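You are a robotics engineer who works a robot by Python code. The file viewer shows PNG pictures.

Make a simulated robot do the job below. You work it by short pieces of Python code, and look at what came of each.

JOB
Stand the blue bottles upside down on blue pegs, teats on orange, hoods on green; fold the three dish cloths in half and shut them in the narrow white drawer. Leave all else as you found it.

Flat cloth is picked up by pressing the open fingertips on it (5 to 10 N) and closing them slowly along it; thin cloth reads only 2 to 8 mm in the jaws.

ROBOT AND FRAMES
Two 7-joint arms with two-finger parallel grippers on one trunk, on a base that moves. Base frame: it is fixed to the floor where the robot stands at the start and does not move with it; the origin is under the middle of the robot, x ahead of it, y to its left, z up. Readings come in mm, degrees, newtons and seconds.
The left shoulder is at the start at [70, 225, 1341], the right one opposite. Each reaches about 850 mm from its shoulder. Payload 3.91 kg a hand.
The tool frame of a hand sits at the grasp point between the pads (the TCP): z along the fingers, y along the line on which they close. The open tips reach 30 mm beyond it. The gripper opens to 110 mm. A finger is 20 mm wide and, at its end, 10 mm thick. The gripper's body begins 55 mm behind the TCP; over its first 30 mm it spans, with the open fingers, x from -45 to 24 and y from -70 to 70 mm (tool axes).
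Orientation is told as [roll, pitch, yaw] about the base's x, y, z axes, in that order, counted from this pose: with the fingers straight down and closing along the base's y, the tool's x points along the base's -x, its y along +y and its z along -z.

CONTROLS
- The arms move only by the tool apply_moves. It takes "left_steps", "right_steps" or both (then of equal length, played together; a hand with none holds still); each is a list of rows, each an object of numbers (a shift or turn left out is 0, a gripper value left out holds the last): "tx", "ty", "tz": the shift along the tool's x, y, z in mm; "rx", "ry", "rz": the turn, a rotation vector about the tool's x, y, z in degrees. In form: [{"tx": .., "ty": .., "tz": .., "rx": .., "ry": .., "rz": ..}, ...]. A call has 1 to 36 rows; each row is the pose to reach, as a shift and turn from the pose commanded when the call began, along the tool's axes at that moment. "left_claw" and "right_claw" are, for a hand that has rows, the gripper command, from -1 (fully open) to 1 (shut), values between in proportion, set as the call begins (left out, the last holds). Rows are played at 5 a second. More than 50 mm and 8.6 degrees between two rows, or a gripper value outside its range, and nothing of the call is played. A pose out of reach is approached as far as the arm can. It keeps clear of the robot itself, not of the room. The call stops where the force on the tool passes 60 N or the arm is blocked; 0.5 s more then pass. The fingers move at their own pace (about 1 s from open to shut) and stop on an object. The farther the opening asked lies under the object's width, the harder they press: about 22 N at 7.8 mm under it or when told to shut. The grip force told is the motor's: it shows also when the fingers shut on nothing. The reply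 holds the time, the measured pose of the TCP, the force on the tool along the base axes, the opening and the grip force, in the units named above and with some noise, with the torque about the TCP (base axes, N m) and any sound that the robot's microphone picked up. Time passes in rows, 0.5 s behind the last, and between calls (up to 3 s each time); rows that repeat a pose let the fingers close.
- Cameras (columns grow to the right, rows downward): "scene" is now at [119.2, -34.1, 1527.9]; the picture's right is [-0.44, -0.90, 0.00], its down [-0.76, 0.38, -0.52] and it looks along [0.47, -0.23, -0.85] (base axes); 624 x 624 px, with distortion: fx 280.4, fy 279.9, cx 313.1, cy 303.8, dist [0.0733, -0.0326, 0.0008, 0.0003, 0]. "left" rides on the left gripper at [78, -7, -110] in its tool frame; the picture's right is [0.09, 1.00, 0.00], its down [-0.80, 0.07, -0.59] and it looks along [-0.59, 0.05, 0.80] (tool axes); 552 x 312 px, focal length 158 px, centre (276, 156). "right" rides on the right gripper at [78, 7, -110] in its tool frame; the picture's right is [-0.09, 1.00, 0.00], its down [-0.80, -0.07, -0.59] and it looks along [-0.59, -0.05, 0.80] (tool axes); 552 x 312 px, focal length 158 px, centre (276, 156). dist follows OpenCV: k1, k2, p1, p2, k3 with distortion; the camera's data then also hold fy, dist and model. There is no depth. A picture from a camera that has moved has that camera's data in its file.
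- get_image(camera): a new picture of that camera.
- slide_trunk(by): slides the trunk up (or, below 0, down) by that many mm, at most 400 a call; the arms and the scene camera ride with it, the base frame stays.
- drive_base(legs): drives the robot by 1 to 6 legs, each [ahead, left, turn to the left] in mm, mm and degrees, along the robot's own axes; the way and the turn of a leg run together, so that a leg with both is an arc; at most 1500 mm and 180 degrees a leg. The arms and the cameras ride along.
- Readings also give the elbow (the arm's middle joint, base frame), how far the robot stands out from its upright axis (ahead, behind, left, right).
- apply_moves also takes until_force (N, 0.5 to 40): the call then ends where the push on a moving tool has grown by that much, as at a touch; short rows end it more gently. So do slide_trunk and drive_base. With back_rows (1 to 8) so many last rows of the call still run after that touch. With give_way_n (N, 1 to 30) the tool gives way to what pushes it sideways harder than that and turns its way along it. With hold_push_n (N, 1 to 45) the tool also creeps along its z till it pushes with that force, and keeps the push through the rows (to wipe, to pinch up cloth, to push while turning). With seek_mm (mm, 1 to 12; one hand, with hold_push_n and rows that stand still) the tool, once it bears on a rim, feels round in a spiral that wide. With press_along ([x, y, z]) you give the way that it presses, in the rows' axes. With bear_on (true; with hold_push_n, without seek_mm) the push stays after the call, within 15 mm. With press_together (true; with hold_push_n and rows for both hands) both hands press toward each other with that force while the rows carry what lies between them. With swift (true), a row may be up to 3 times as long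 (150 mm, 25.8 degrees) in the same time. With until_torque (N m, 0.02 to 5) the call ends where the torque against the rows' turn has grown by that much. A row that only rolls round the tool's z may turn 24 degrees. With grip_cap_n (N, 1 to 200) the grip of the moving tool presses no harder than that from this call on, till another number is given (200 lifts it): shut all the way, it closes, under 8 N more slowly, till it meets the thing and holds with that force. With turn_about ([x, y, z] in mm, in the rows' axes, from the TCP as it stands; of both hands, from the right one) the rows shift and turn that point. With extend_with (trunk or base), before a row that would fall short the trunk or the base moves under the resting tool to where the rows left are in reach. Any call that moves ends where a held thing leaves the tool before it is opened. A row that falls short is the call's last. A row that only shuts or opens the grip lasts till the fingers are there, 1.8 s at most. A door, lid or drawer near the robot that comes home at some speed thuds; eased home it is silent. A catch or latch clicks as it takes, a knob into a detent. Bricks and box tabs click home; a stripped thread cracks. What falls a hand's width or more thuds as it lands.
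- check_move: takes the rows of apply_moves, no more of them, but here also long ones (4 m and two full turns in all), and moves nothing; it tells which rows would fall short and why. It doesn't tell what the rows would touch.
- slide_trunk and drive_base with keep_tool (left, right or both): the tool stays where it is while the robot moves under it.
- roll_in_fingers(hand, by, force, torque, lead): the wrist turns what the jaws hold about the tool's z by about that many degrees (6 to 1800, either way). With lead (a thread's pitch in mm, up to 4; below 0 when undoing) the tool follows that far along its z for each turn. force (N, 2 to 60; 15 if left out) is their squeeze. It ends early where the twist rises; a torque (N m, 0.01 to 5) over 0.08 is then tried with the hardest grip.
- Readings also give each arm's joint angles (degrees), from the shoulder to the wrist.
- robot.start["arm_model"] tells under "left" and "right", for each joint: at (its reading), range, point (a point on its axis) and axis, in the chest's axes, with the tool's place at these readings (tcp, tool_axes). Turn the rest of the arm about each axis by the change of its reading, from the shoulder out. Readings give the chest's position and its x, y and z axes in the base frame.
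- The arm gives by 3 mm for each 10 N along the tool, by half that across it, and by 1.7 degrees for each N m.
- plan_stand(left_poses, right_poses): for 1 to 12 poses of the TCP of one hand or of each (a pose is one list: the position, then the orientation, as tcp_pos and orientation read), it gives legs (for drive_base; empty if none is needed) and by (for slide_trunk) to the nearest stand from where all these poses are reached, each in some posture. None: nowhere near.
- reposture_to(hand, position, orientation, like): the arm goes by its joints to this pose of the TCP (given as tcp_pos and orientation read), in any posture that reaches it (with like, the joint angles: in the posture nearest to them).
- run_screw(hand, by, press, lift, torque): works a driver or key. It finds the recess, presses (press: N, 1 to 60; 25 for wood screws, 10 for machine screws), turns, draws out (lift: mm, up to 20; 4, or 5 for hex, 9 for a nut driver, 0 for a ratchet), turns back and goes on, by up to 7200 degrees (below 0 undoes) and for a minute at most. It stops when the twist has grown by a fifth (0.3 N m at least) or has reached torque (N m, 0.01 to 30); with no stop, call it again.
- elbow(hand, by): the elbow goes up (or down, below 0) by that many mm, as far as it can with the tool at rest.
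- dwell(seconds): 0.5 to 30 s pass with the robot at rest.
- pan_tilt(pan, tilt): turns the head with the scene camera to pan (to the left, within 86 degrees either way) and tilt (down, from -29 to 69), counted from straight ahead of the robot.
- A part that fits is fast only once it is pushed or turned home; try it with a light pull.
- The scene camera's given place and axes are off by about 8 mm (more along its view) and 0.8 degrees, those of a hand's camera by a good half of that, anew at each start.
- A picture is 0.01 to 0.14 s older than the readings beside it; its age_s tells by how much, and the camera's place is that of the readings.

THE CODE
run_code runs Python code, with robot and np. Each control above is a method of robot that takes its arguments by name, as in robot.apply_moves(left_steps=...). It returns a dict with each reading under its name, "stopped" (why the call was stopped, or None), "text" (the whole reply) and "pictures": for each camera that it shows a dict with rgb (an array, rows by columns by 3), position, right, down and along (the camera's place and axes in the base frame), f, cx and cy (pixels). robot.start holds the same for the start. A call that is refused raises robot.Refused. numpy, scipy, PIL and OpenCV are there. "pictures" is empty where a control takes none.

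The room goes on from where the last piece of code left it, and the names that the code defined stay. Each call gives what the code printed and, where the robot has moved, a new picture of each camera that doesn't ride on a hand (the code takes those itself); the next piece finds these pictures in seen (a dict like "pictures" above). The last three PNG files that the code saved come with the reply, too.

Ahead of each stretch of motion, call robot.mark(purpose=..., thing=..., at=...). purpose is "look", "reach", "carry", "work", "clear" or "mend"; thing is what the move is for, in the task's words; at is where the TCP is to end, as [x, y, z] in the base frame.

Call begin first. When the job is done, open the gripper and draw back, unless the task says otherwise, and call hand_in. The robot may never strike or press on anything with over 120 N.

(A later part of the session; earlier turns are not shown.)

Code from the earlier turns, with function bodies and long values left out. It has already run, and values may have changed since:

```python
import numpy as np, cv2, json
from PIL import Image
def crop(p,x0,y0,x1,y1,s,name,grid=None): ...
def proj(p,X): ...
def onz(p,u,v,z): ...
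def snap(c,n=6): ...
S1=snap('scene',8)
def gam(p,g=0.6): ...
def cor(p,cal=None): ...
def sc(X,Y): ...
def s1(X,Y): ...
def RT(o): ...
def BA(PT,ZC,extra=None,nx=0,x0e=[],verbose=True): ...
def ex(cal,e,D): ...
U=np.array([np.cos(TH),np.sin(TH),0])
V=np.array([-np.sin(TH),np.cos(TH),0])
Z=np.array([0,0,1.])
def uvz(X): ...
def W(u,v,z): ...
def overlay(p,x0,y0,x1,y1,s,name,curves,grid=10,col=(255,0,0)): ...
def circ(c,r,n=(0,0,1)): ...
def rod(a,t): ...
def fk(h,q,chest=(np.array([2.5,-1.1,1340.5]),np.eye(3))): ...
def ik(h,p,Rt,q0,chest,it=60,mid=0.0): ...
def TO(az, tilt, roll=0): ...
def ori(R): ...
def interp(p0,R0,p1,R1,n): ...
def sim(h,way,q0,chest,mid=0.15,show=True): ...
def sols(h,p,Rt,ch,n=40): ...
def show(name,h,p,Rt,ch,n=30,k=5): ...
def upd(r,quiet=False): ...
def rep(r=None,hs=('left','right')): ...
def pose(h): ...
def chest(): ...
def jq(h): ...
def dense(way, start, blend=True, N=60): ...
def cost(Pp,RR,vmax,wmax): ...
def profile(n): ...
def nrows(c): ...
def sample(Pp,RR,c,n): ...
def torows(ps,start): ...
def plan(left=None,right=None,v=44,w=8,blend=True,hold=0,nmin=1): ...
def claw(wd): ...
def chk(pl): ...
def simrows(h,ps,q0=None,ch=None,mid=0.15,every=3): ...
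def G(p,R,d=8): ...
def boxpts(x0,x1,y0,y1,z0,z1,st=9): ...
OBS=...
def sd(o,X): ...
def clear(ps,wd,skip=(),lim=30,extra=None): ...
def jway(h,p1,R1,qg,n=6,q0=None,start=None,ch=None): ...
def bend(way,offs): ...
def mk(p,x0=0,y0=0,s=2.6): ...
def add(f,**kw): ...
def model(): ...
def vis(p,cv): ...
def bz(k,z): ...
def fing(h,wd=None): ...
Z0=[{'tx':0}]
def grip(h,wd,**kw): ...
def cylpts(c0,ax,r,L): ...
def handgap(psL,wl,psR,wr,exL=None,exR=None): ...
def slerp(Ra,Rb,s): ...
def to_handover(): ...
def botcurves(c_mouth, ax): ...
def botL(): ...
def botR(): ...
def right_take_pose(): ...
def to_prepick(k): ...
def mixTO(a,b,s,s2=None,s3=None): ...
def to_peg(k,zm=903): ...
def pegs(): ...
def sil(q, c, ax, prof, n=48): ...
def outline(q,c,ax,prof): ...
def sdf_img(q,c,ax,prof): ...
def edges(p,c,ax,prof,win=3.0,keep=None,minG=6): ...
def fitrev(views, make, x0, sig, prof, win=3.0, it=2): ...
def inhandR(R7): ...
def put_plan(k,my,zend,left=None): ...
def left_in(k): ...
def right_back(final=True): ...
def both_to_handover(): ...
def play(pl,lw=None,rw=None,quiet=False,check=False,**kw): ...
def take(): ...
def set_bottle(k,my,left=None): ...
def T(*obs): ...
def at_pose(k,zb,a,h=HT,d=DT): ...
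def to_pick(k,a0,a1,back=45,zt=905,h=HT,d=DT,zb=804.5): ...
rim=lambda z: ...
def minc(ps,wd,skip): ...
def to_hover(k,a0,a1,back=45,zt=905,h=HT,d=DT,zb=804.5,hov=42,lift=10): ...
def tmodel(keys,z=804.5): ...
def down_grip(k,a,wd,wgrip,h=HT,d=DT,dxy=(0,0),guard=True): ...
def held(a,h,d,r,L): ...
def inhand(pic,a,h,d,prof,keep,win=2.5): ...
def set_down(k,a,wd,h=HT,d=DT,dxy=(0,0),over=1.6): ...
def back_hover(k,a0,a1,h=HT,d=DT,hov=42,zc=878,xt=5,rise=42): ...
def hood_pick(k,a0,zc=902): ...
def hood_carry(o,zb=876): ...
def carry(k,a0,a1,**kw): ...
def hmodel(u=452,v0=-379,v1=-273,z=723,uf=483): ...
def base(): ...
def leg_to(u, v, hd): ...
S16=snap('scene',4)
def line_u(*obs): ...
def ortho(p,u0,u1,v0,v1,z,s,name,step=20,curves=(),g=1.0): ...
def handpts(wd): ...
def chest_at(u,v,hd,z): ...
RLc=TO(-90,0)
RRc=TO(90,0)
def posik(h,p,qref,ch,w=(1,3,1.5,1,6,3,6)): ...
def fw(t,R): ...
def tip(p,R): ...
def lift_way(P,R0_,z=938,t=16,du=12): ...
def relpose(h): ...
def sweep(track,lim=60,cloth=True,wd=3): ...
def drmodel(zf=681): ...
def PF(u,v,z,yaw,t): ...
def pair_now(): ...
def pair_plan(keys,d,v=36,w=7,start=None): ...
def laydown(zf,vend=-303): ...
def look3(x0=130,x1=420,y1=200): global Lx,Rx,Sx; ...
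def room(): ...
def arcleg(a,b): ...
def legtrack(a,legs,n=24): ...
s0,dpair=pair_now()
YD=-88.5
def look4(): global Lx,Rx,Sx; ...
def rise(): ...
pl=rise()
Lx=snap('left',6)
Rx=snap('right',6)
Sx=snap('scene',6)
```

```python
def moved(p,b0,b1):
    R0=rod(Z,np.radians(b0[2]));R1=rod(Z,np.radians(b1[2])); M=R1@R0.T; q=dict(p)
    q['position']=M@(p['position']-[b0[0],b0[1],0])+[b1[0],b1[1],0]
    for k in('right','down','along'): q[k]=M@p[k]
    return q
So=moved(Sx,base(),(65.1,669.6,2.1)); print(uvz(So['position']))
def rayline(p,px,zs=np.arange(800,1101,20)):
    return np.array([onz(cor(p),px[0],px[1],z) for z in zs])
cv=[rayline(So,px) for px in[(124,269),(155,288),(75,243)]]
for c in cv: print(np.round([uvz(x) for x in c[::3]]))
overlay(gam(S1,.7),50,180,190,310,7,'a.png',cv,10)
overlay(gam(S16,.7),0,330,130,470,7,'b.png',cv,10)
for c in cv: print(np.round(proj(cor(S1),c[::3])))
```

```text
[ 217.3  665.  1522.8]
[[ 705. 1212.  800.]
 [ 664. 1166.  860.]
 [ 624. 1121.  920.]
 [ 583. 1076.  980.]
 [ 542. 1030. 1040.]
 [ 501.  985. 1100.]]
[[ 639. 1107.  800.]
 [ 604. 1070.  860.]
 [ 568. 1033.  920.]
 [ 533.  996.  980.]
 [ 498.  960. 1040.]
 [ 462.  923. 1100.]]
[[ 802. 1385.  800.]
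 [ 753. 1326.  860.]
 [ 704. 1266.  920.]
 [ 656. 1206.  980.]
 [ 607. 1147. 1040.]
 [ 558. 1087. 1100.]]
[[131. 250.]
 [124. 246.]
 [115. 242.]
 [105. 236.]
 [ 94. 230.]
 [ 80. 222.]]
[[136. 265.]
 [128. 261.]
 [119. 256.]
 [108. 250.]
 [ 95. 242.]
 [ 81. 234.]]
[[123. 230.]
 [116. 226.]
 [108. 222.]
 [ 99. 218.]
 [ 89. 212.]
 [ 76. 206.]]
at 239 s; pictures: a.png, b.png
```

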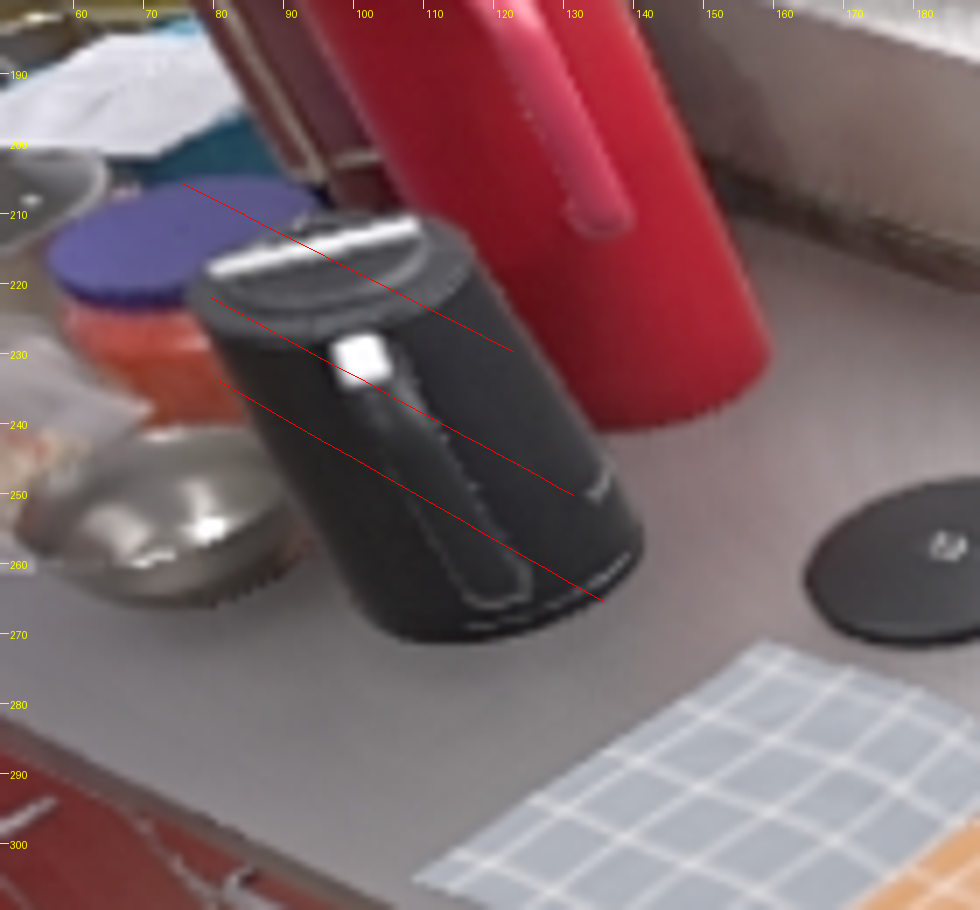

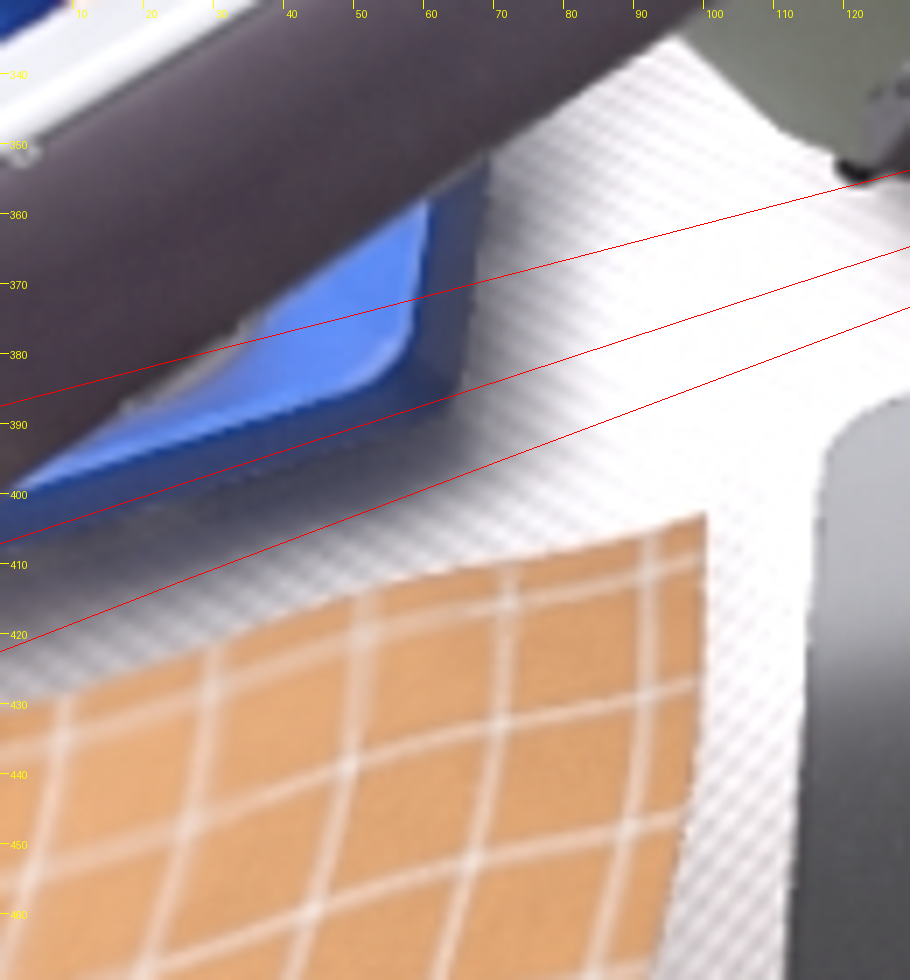

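```python
OBS['kettle']=('cyl',[640,1185,85,800,1035]); OBS['khandle']=('box',[550,625,1042,1125,850,1005])
OBS['cbottle']=('cyl',[790,755,30,800,960])
a=room(); mid=(72,290,0); end=(91,846,0)
legs=[arcleg(a,mid),arcleg(mid,end)]; tr=legtrack(a,legs); print(legs)
sweep(tr,cloth=False,wd=60,lim=80)
```

```text
[[-108.06576842451413, 202.10064128197214, 70.0], [19.0, 556.0, 0.0]]
clearance {'wall': (64, 0), 'gr1': (66, 7), 'trayrimR': (75, 6), 'trayrimF': (68, 8), 'counter': (80, 48), 'tray': (75, 8), 'trayrimL': (68, 14), 'scale': (62, 31), 'khandle': (28, 48)}
clearance {'wall': (26, 0), 'trayrimR': (77, 11), 'trayrimF': (67, 15), 'counter': (79, 48), 'tray': (74, 15), 'trayrimL': (67, 18), 'scale': (61, 38)}
at 239 s; pictures: none, as the robot has not moved
```

```python
end=(91,838,0); legs=[arcleg(a,mid),arcleg(mid,end)]
robot.mark(purpose='reach',thing='grey dish cloth',at=[float(x) for x in W(548,804,830)])
r=upd(robot.drive_base(legs=legs)); print(room())
Lx=snap('left',3);Rx=snap('right',3);Sx=snap('scene',3)
ortho(Lx,410,700,750,1120,801,3,'a.png',g=.8)
ortho(Rx,410,700,690,1000,801,3,'b.png',g=.8)
Lx.keys()
bx=lambda u0,u1,v0,v1,z:np.array([W(u0,v0,z),W(u1,v0,z),W(u1,v1,z),W(u0,v1,z),W(u0,v0,z)])
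overlay(gam(Sx,.7),90,200,280,350,6,'c.png',[bx(550,625,1042,1125,1005),bx(550,625,1042,1125,850)]+cv,10)
```

```text
t 245.1 stopped None base [59.4, 840.4, 1.7] chest z 1340.2 []
  left uvz [551.3 908.5 914.9] ori [7.8, 0.1, -88.4] F [-0.1, 1.6, -0.2] w 60.1 g 0.0 q [  6.  -8.  -8.  96. -60. -99. -23.] elb [ 217. 1020. 1047.]
  right uvz [544.1 759.8 913.8] ori [-8.0, -0.4, 91.8] F [1.4, 1.1, 0.4] w 60.1 g 0.0 q [  3.  -5. -12.  99. -49. -98. -30.] elb [ 201.  643. 1043.]
[ 96.  837.   -0.8]
at 245 s; pictures: scene, a.png, b.png, c.png
```

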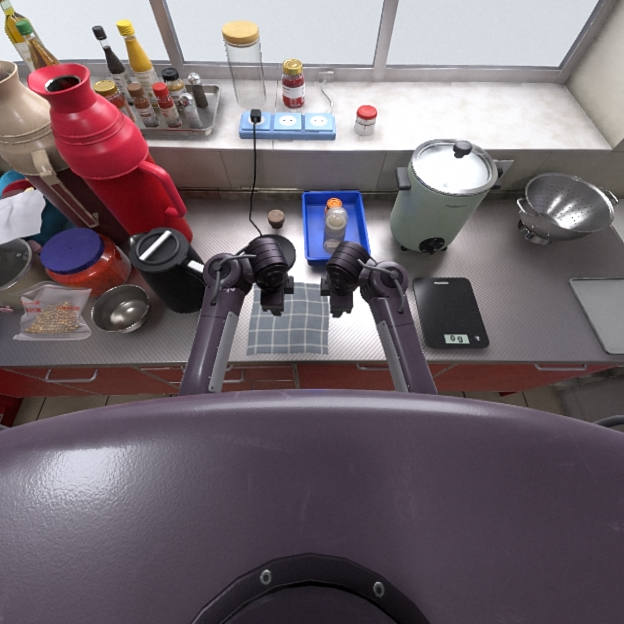

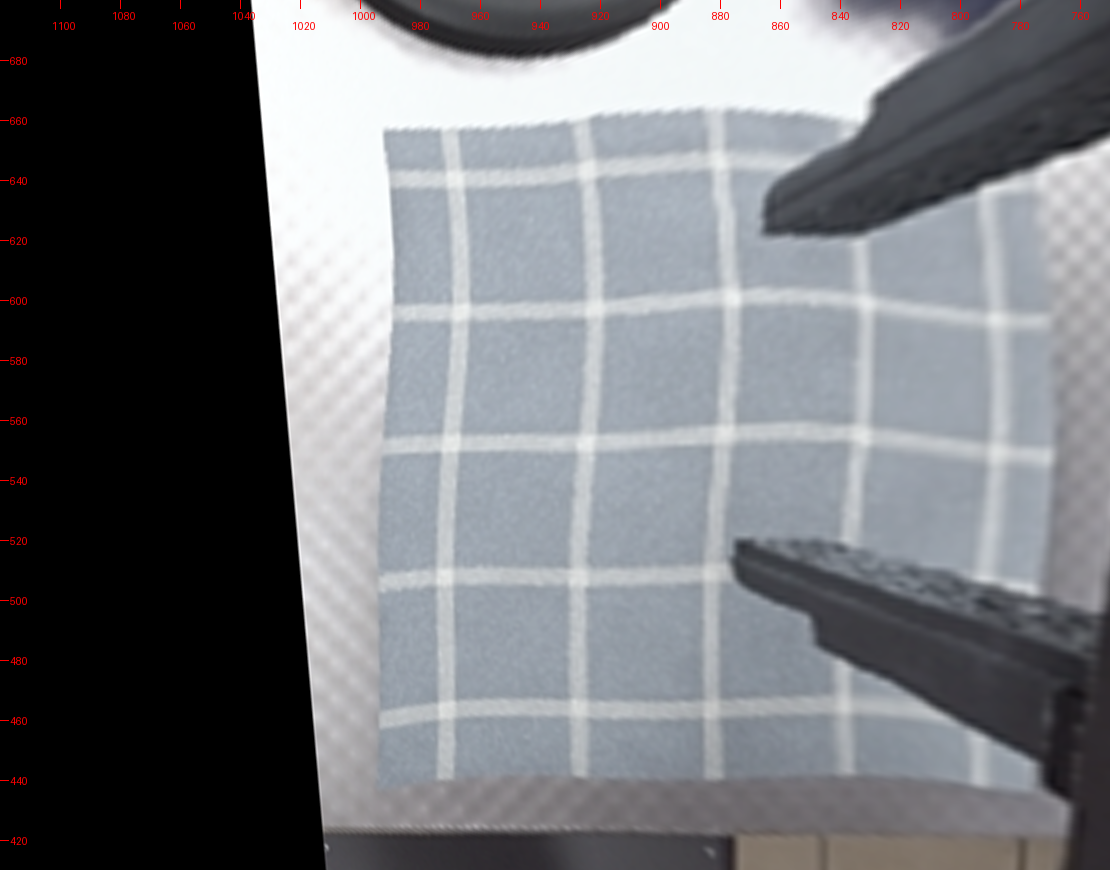

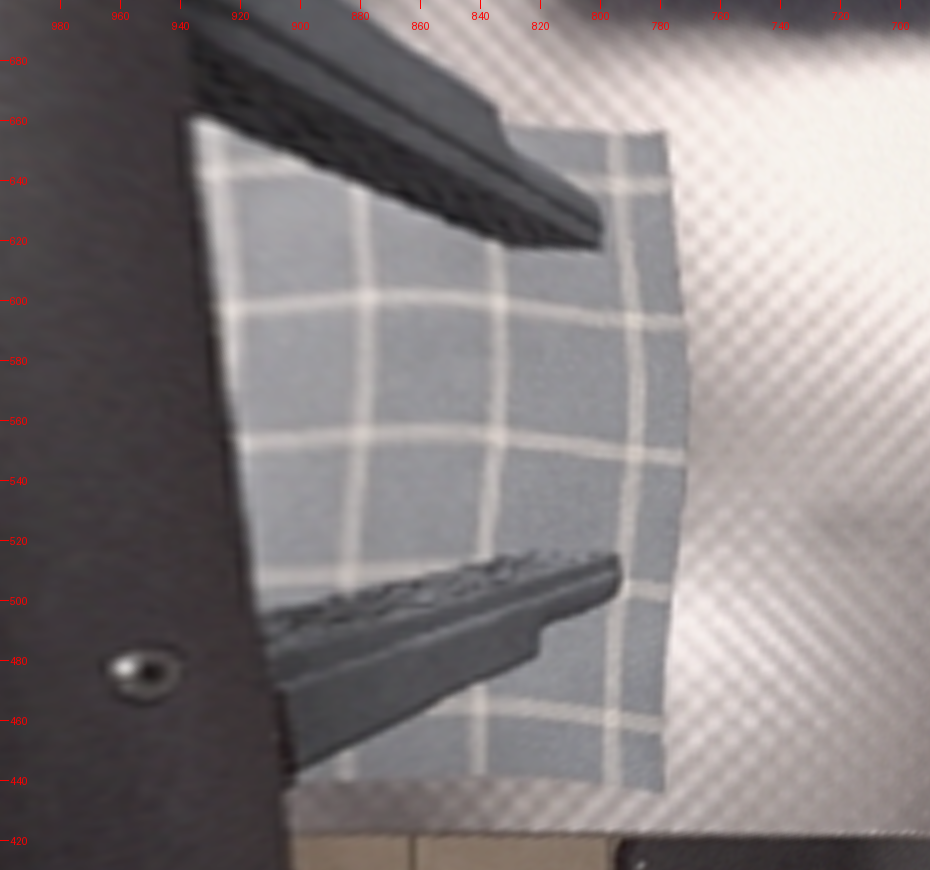

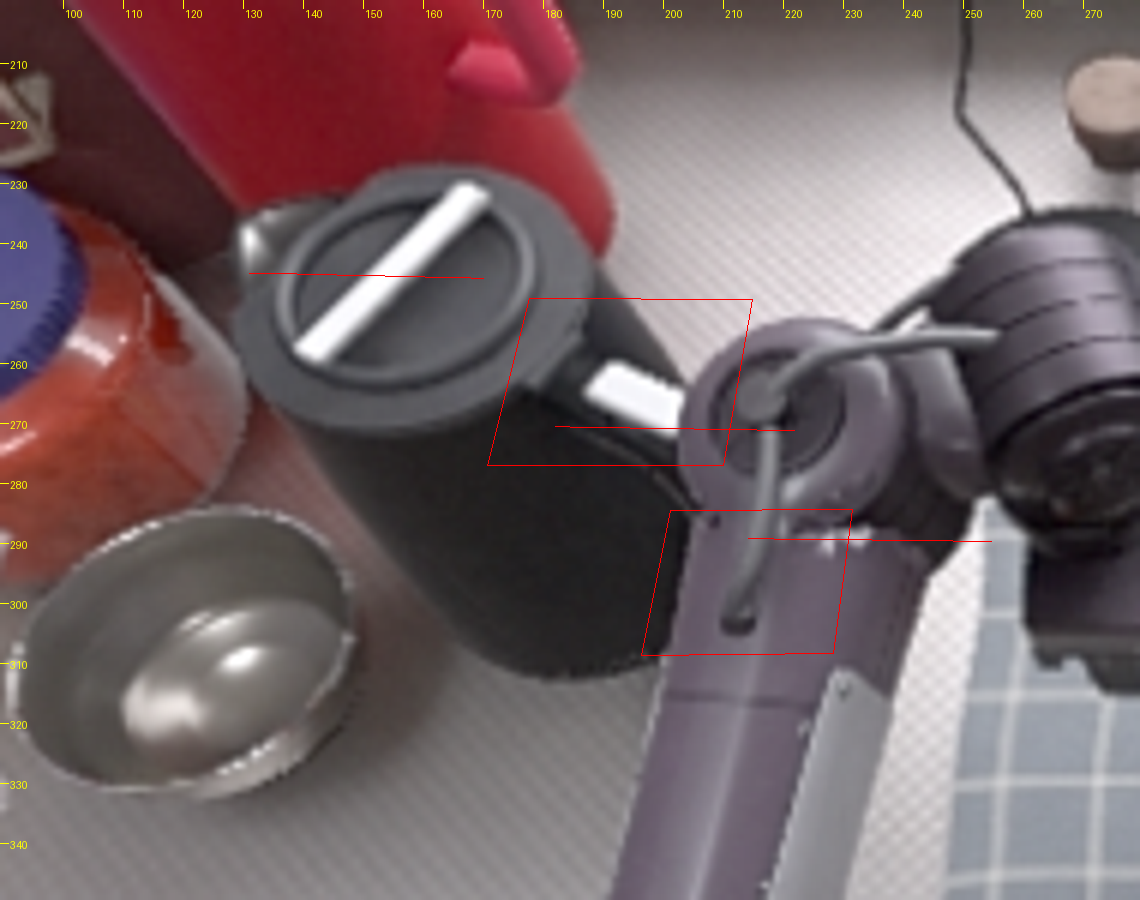

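```python
PR_=W(547.7,799,0)
pL,RL_=pose('left')
pl=plan([(W(552,922,926),fw(7,RLc))],[(PR_+856*Z,RRc),(PR_+835*Z,RRc)],v=26,w=5)
print(len(pl['left'])); clear(pl['left'],60,lim=60); clear(pl['right'],60,lim=60); handgap(pl['left'],60,pl['right'],60)
t=robot.check_move(**{h+'_steps':torows(ps,pose(h)) for h,ps in pl.items()})['text']; print(t)
q=simrows('left',pl['left']); q=simrows('right',pl['right'])
```

```text
5
clearance {'khandle': (34, 4)}
clearance {'counter': (5, 4)}
hand gap 17 at row 2
every row is in reach
0 [551.4 910.4 916.4] [  4.  -4. -13.  99. -41. -98. -37.] dq 20 err 0 elb [ 209. 1036. 1043.] wr [ 526.  910. 1105.]
3 [551.9 920.5 924.8] [  3.  -1. -18. 102. -17. -98. -55.] dq 6 err 0 elb [ 203. 1051. 1042.] wr [ 528.  920. 1113.]
4 [552. 922. 926.] [  3.  -0. -19. 102. -11. -99. -59.] dq 5 err 0 elb [ 203. 1055. 1042.] wr [ 529.  922. 1115.]
0 [545. 770. 906.] [  4.  -3. -16.  97. -37. -96. -37.] dq 12 err 0 elb [ 205.  635. 1043.] wr [ 523.  769. 1095.]
3 [547.7 799.  845.5] [  9.  -4. -22.  81. -25. -91. -43.] dq 5 err 0 elb [ 230.  641. 1048.] wr [ 548.  799. 1036.]
4 [547.7 799.  835. ] [  9.  -4. -22.  80. -26. -89. -43.] dq 2 err 0 elb [ 233.  638. 1048.] wr [ 548.  799. 1025.]
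at 245 s; pictures: scene
```

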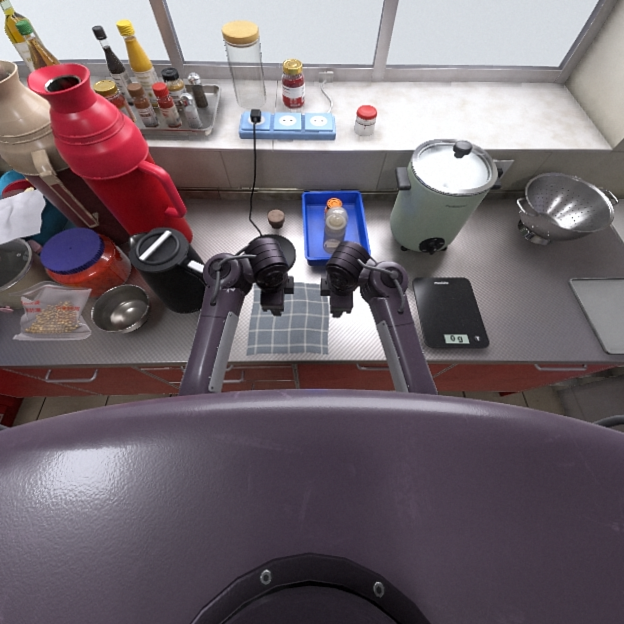

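```python
robot.mark(purpose='reach',thing='grey dish cloth',at=[float(x) for x in PR_+830*Z])
r=play(pl)
robot.mark(purpose='work',thing='grey dish cloth',at=[float(x) for x in W(547.7,729,830)])
p0,R0_=pose('right'); d=R0_.T@(-V); print(d)
rows=Z0*3+[dict(tx=float(d[0]*s),ty=float(d[1]*s)) for s in(4,14,26,38,50,61,68,70)]
r=upd(robot.apply_moves(right_steps=rows,hold_push_n=6))
Lx=snap('left',3);Rx=snap('right',3);Sx=snap('scene',3)
ortho(Lx,410,700,690,1030,801,3,'a.png',g=.8)
ortho(Rx,410,700,660,900,801,3,'b.png',g=.8)
ortho(Sx,410,700,660,1030,801,3,'c.png',g=.8)
```

```text
t 247.3 stopped None base [59.4, 840.6, 1.7] chest z 1340.4 []
  left uvz [552.  923.3 926.1] ori [7.2, 0.0, -87.3] F [0.5, 0.7, -1.4] w 60.1 g 0.0 q [  2.  -3. -14. 102. -30. -99. -47.] elb [ 201. 1040. 1042.]
  right uvz [547.6 799.6 835.2] ori [0.0, 0.0, 92.5] F [1.5, 0.9, -0.1] w 60.1 g 0.1 q [ 12.  -3. -20.  77. -44. -89. -27.] elb [ 242.  637. 1051.]
  >> ["left joints allow a turn about the tool's z of: [60.0, -30.0]", "right joints allow a turn about the tool's z of: [190.0, -260.0]"]
[ 1. -0.  0.]
t 249.8 stopped None base [59.4, 840.6, 1.7] chest z 1340.4 []
  left uvz [551.8 923.3 926.1] ori [7.2, 0.0, -87.4] F [-0.9, 0.5, -1.6] w 60.1 g 0.1 q [  2.  -3. -14. 102. -30. -99. -47.] elb [ 201. 1040. 1042.]
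  right uvz [548.7 731.4 830.5] ori [0.0, -0.2, 92.6] F [0.9, 1.9, 6.2] w 60.1 g 0.4 q [  8.  -1. -10.  81. -49. -89. -32.] elb [ 226.  620. 1047.]
  >> ["right joints allow a turn about the tool's z of: [240.0, -250.0]"]
at 250 s; pictures: scene, a.png, b.png, c.png
```

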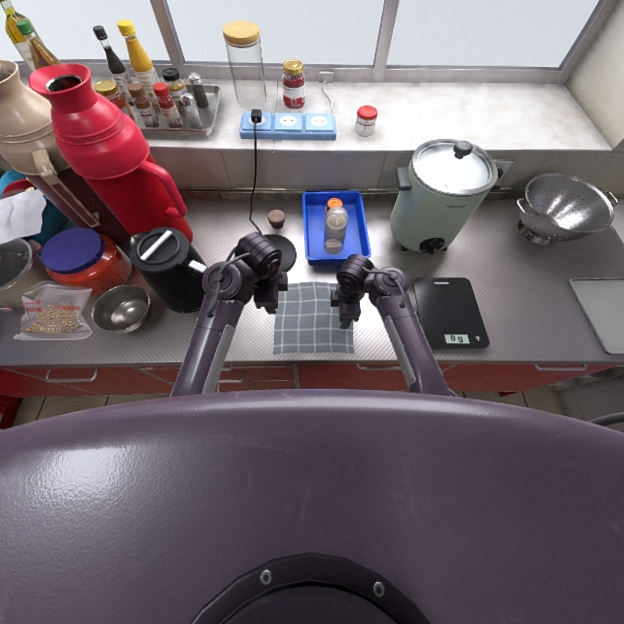

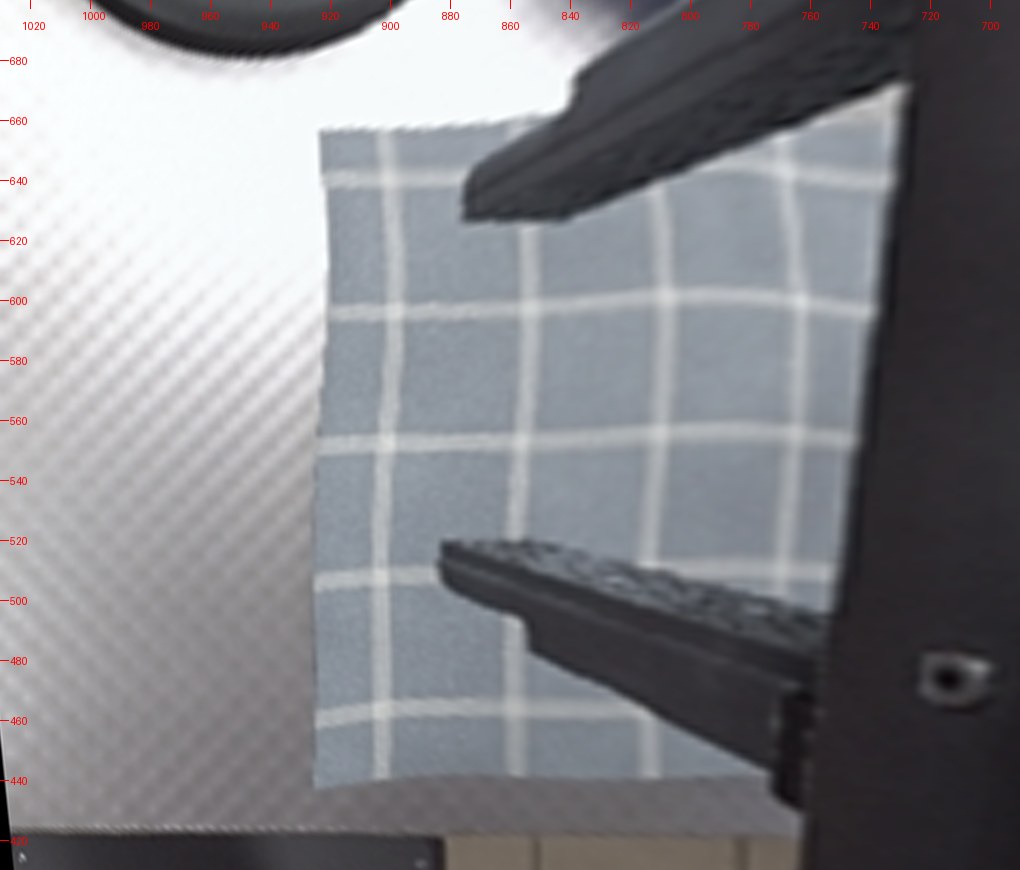

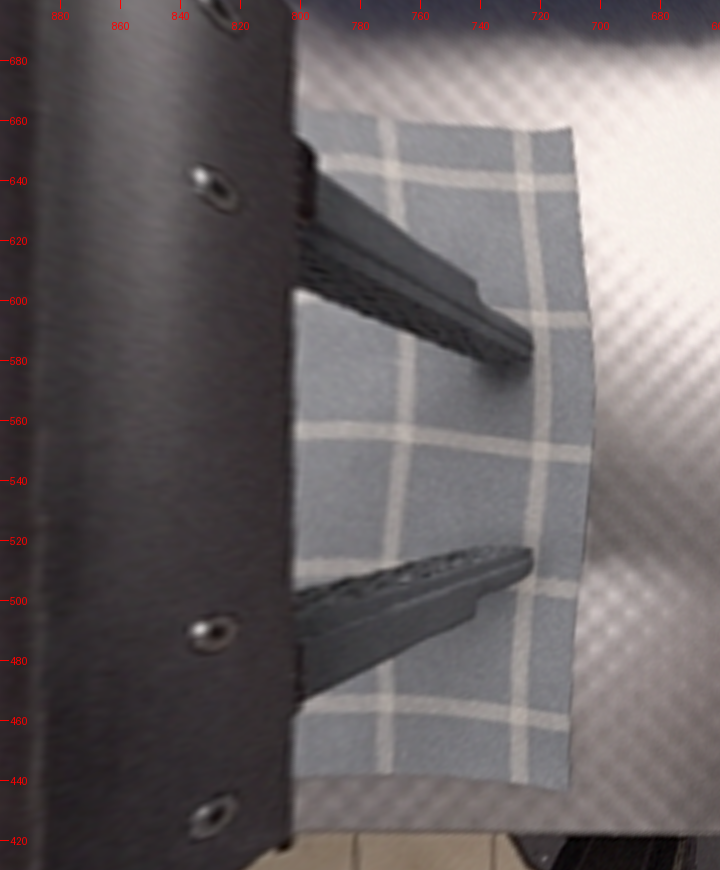

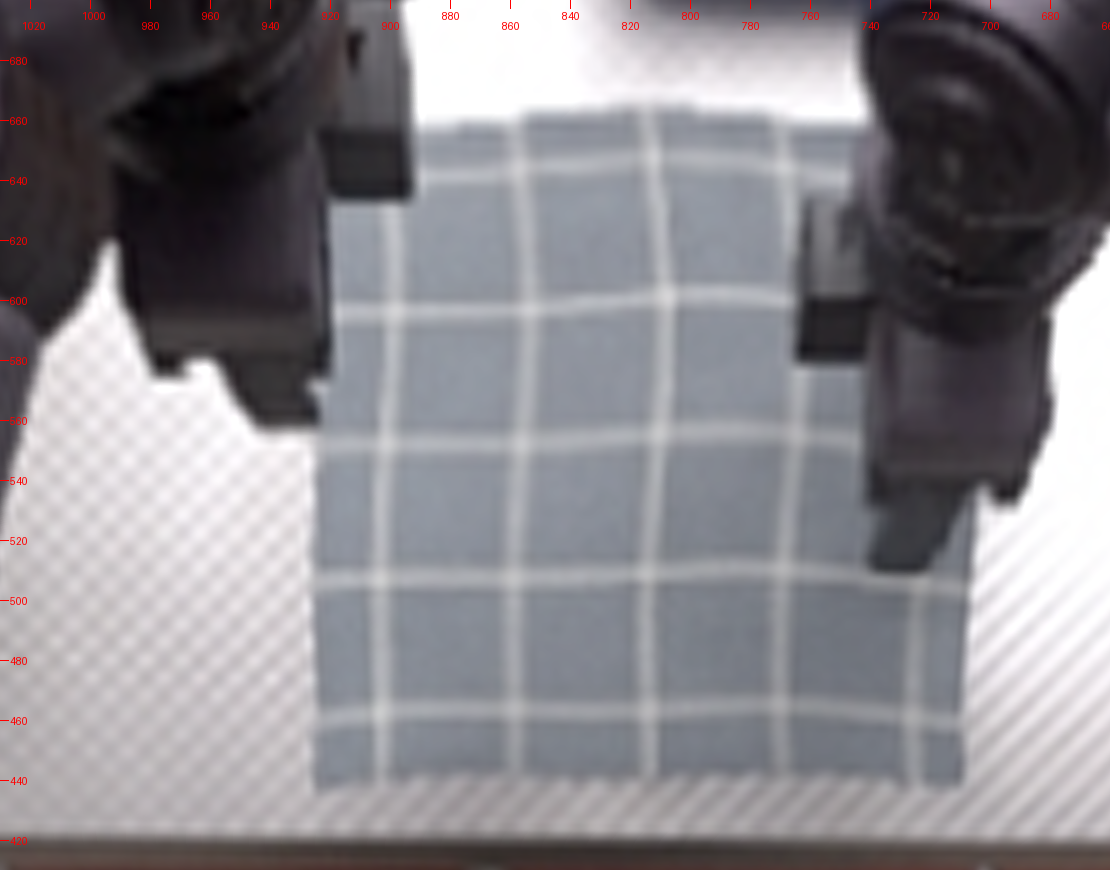

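```python
PL_=W(549.3,879,0)
pl=plan([(PL_+866*Z,RLc),(PL_+835*Z,RLc)],None,v=26,w=5)
print(len(pl['left'])); clear(pl['left'],60,lim=80); handgap(pl['left'],60,[pose('right')]*len(pl['left']),60)
robot.mark(purpose='reach',thing='grey dish cloth',at=[float(x) for x in PL_+830*Z])
r=play(pl,check=True)
r=upd(robot.apply_moves(left_steps=Z0*4,right_steps=Z0*4,hold_push_n=6))
if min(r['left_ft_force'][2],r['right_ft_force'][2])>3.5 and r['left_tcp_pos'][2]<832.5:
    robot.mark(purpose='work',thing='grey dish cloth',at=[float(x) for x in PL_+830*Z])
    r=upd(robot.apply_moves(left_steps=Z0*8,right_steps=Z0*8,left_claw=1,right_claw=1,hold_push_n=6.5,grip_cap_n=20))
Lx=snap('left',4);Rx=snap('right',4);Sx=snap('scene',3)
crop(Lx,200,70,360,190,7,'a.png');crop(Rx,200,70,360,190,7,'b.png')
i1=ortho(Lx,430,680,810,960,801,3,None,g=.8); i2=ortho(Rx,430,680,670,820,801,3,None,g=.8); i3=ortho(Sx,430,680,680,960,801,3,None,g=.8)
im=Image.new('RGB',(i1.width+i2.width+i3.width,i1.height)); im.paste(i1,(0,0)); im.paste(i2,(i1.width,0)); im.paste(i3,(i1.width+i2.width,0)); im.save('c.png')
```

```text
6
clearance {'khandle': (35, 0), 'counter': (5, 5), 'kbase': (79, 5)}
hand gap 44 at row 4
t 251.5 stopped None base [59.4, 840.6, 1.7] chest z 1340.4 []
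  left uvz [548.6 879.  834.7] ori [-0.3, 0.0, -87.4] F [-0.9, -0.1, 0.6] w 60.1 g 0.1 q [  8.  -3. -21.  81. -26. -90. -42.] elb [ 231. 1039. 1047.]
  right uvz [548.6 731.  830.5] ori [0.0, -0.2, 92.5] F [2.2, 1.4, 5.8] w 60.1 g 0.0 q [  8.  -1. -10.  81. -49. -89. -32.] elb [ 225.  620. 1046.]
  >> ["left joints allow a turn about the tool's z of: [260.0, -160.0]"]
t 252.4 stopped None base [59.4, 840.6, 1.7] chest z 1340.6 []
  left uvz [548.9 878.6 831.2] ori [0.0, 0.0, -87.3] F [-0.6, 1.8, 5.2] w 60.1 g 0.1 q [  9.  -3. -21.  80. -26. -89. -42.] elb [ 233. 1040. 1048.]
  right uvz [548.2 730.9 830.6] ori [0.0, -0.1, 92.5] F [2.6, 1.0, 5.3] w 59.7 g 0.0 q [  8.  -1. -10.  81. -49. -89. -32.] elb [ 226.  619. 1047.]
  >> ['left_mean force: [-0.73, 0.19, 2.02]', 'right_mean force: [2.2, 1.26, 5.49]', "left joints allow a turn about the tool's z of: [250.0, -150.0]", "right joints allow a turn about the tool's z of: [240.0, -250.0]"]
t 259.0 stopped None base [59.3, 840.6, 1.7] chest z 1340.4 []
  left uvz [549.4 878.7 831.3] ori [0.0, -0.3, -87.4] F [-2.3, 0.6, 5.5] w 3.3 g 5.0 q [  9.  -3. -21.  80. -26. -89. -42.] elb [ 232. 1040. 1048.]
  right uvz [548.2 730.6 830.6] ori [0.0, 0.0, 92.4] F [-0.3, 0.6, 6.3] w 7.3 g 11.6 q [  8.  -0. -10.  81. -49. -89. -32.] elb [ 226.  619. 1046.]
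  >> ['left_mean force: [-1.67, 0.88, 6.44]', 'right_mean force: [0.09, 0.44, 6.38]', "left joints allow a turn about the tool's z of: [250.0, -150.0]", "right joints allow a turn about the tool's z of: [240.0, -250.0]"]
at 259 s; pictures: scene, a.png, b.png, c.png
```

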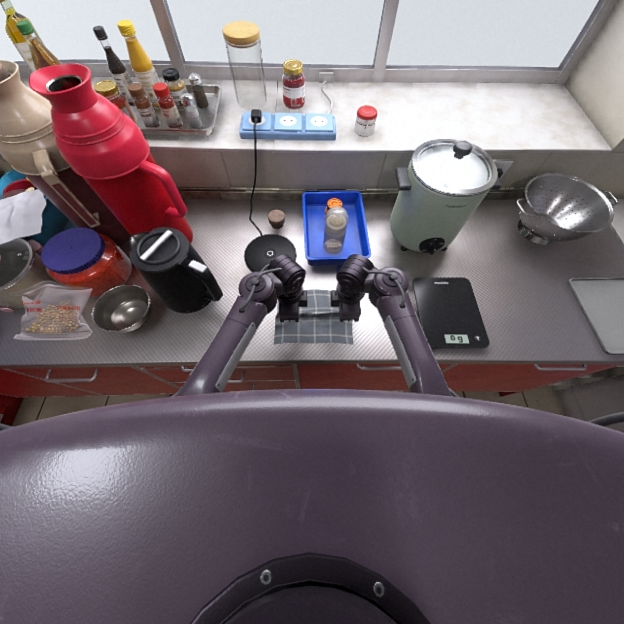

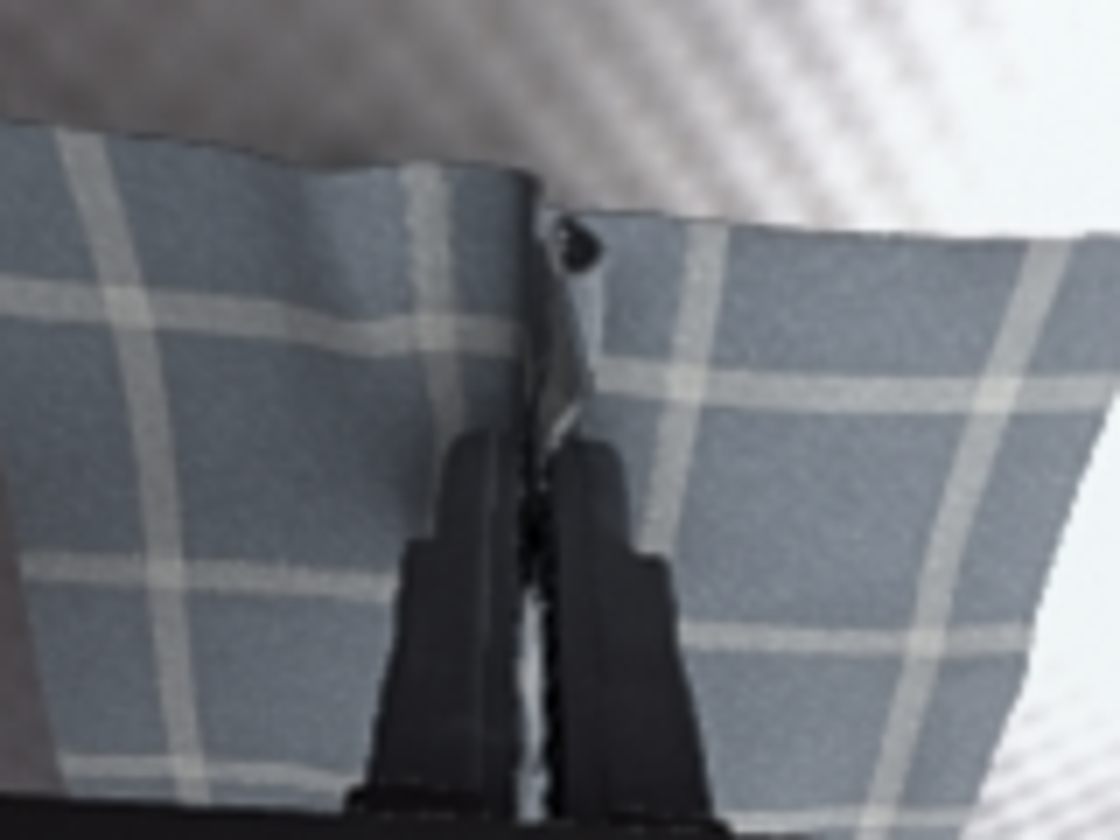

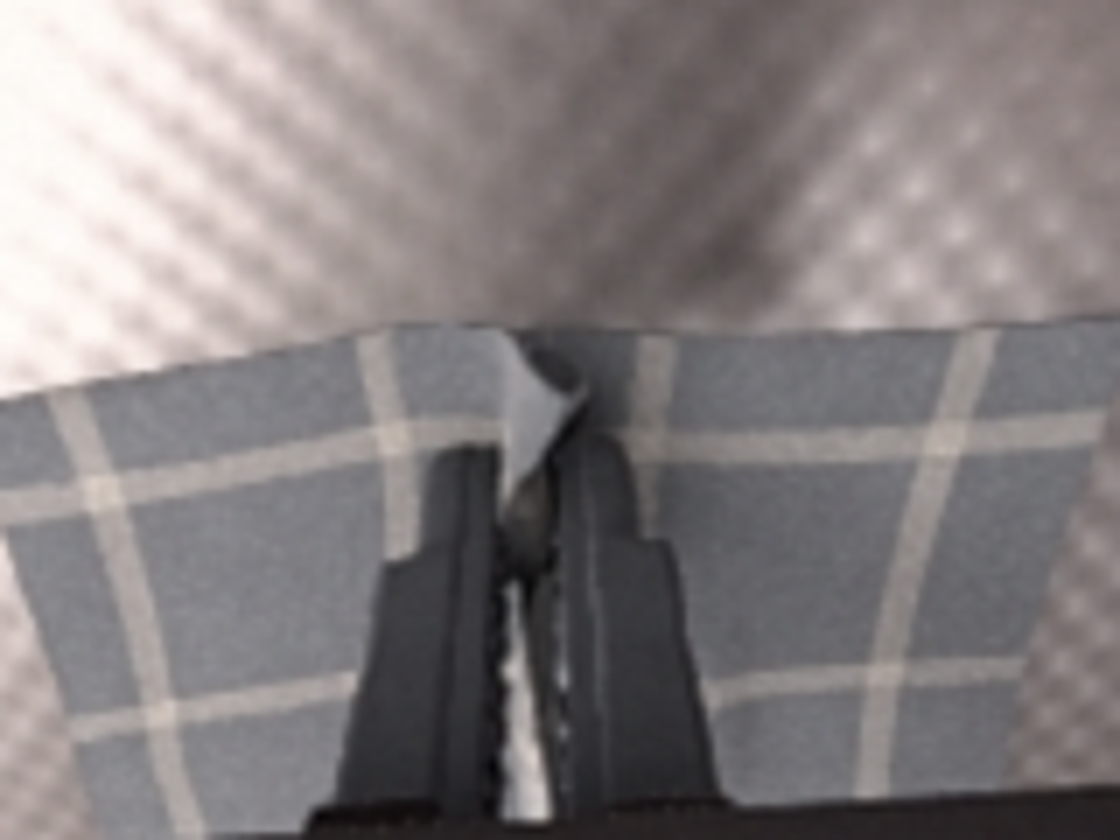

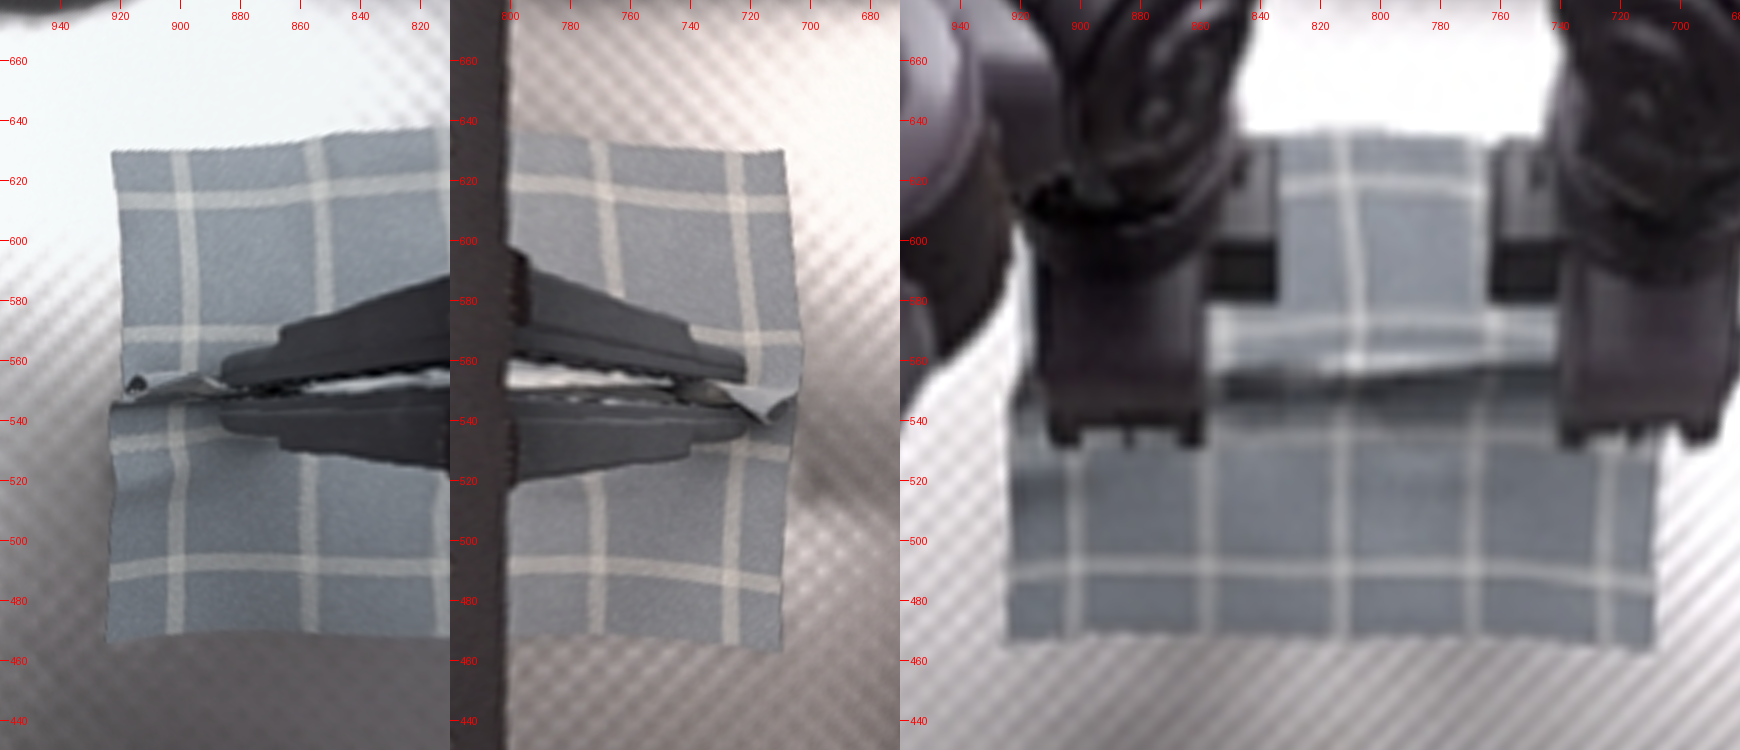

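```python
def lift2(P,R0_,z=938,t=16,du=12,dv=28):
    return [tip(P+830*Z,R0_),tip(P+885*Z+du*.3*U+dv*.15*V,fw(t*.35,R0_)),tip(P+z*Z+du*U+dv*V,fw(t,R0_))]
PL_=W(549.4,878.7,0); PR_=W(548.2,730.6,0)
pl=plan(lift2(PL_,RLc),lift2(PR_,RRc),v=20,w=5); print(len(pl['left'])); clear(pl['left'],3,lim=80)
robot.mark(purpose='carry',thing='grey dish cloth',at=[float(x) for x in pl['right'][-1][0]])
r=play(pl,check=True,grip_cap_n=200)
Lx=snap('left',3);Rx=snap('right',3);Sx=snap('scene',3)
crop(Lx,170,20,380,200,5,'a.png');crop(Rx,170,20,380,200,5,'b.png');crop(Sx,200,230,400,380,6,'c.png')
a=room(); mid=(68,290,0); end=(44,79,-70)
legs=[arcleg(a,mid),arcleg(mid,end)]; print(legs); sweep(legtrack(a,legs),cloth=True,wd=3,lim=60); print(pair_now())
```

```text
9
clearance {'counter': (9, 0), 'khandle': (56, 3)}
t 261.8 stopped None base [59.4, 840.6, 1.7] chest z 1340.5 []
  left uvz [552.9 906.3 963.9] ori [15.7, 0.2, -87.7] F [0.5, 0.3, -0.3] w 3.3 g 4.5 q [  2.   1. -20. 109. -29. -97. -40.] elb [ 201. 1063. 1042.]
  right uvz [550.5 758.4 963.3] ori [-15.9, 0.1, 92.6] F [1.9, 0.6, 0.7] w 6.9 g 11.1 q [  3.  -4. -13. 108. -52. -99. -27.] elb [ 198.  639. 1043.]
  >> ["left joints allow a turn about the tool's z of: [90.0, -20.0]", "right joints allow a turn about the tool's z of: [10.0, -40.0]"]
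[[-24.18922721941275, -547.3955994637768, 0.8], [107.95482192408821, -198.73842587638686, -70.0]]
clearance {'counter': (53, 39), 'scale': (35, 22), 'trayrimL': (41, 32), 'tray': (48, 32), 'trayrimF': (42, 39), 'trayrimR': (42, 41), 'cab': (55, 42), 'rack': (49, 42)}
clearance {'counter': (53, 39), 'scale': (35, 21), 'tray': (48, 28), 'trayrimL': (41, 28), 'trayrimF': (41, 35), 'trayrimR': (41, 36), 'wall': (30, 48)}
(array([559.9, 832.4, 934.7,  -0. ,  15.8]), array([  2.1, 148. ,   0.6]))
at 262 s; pictures: scene, a.png, b.png, c.png
```

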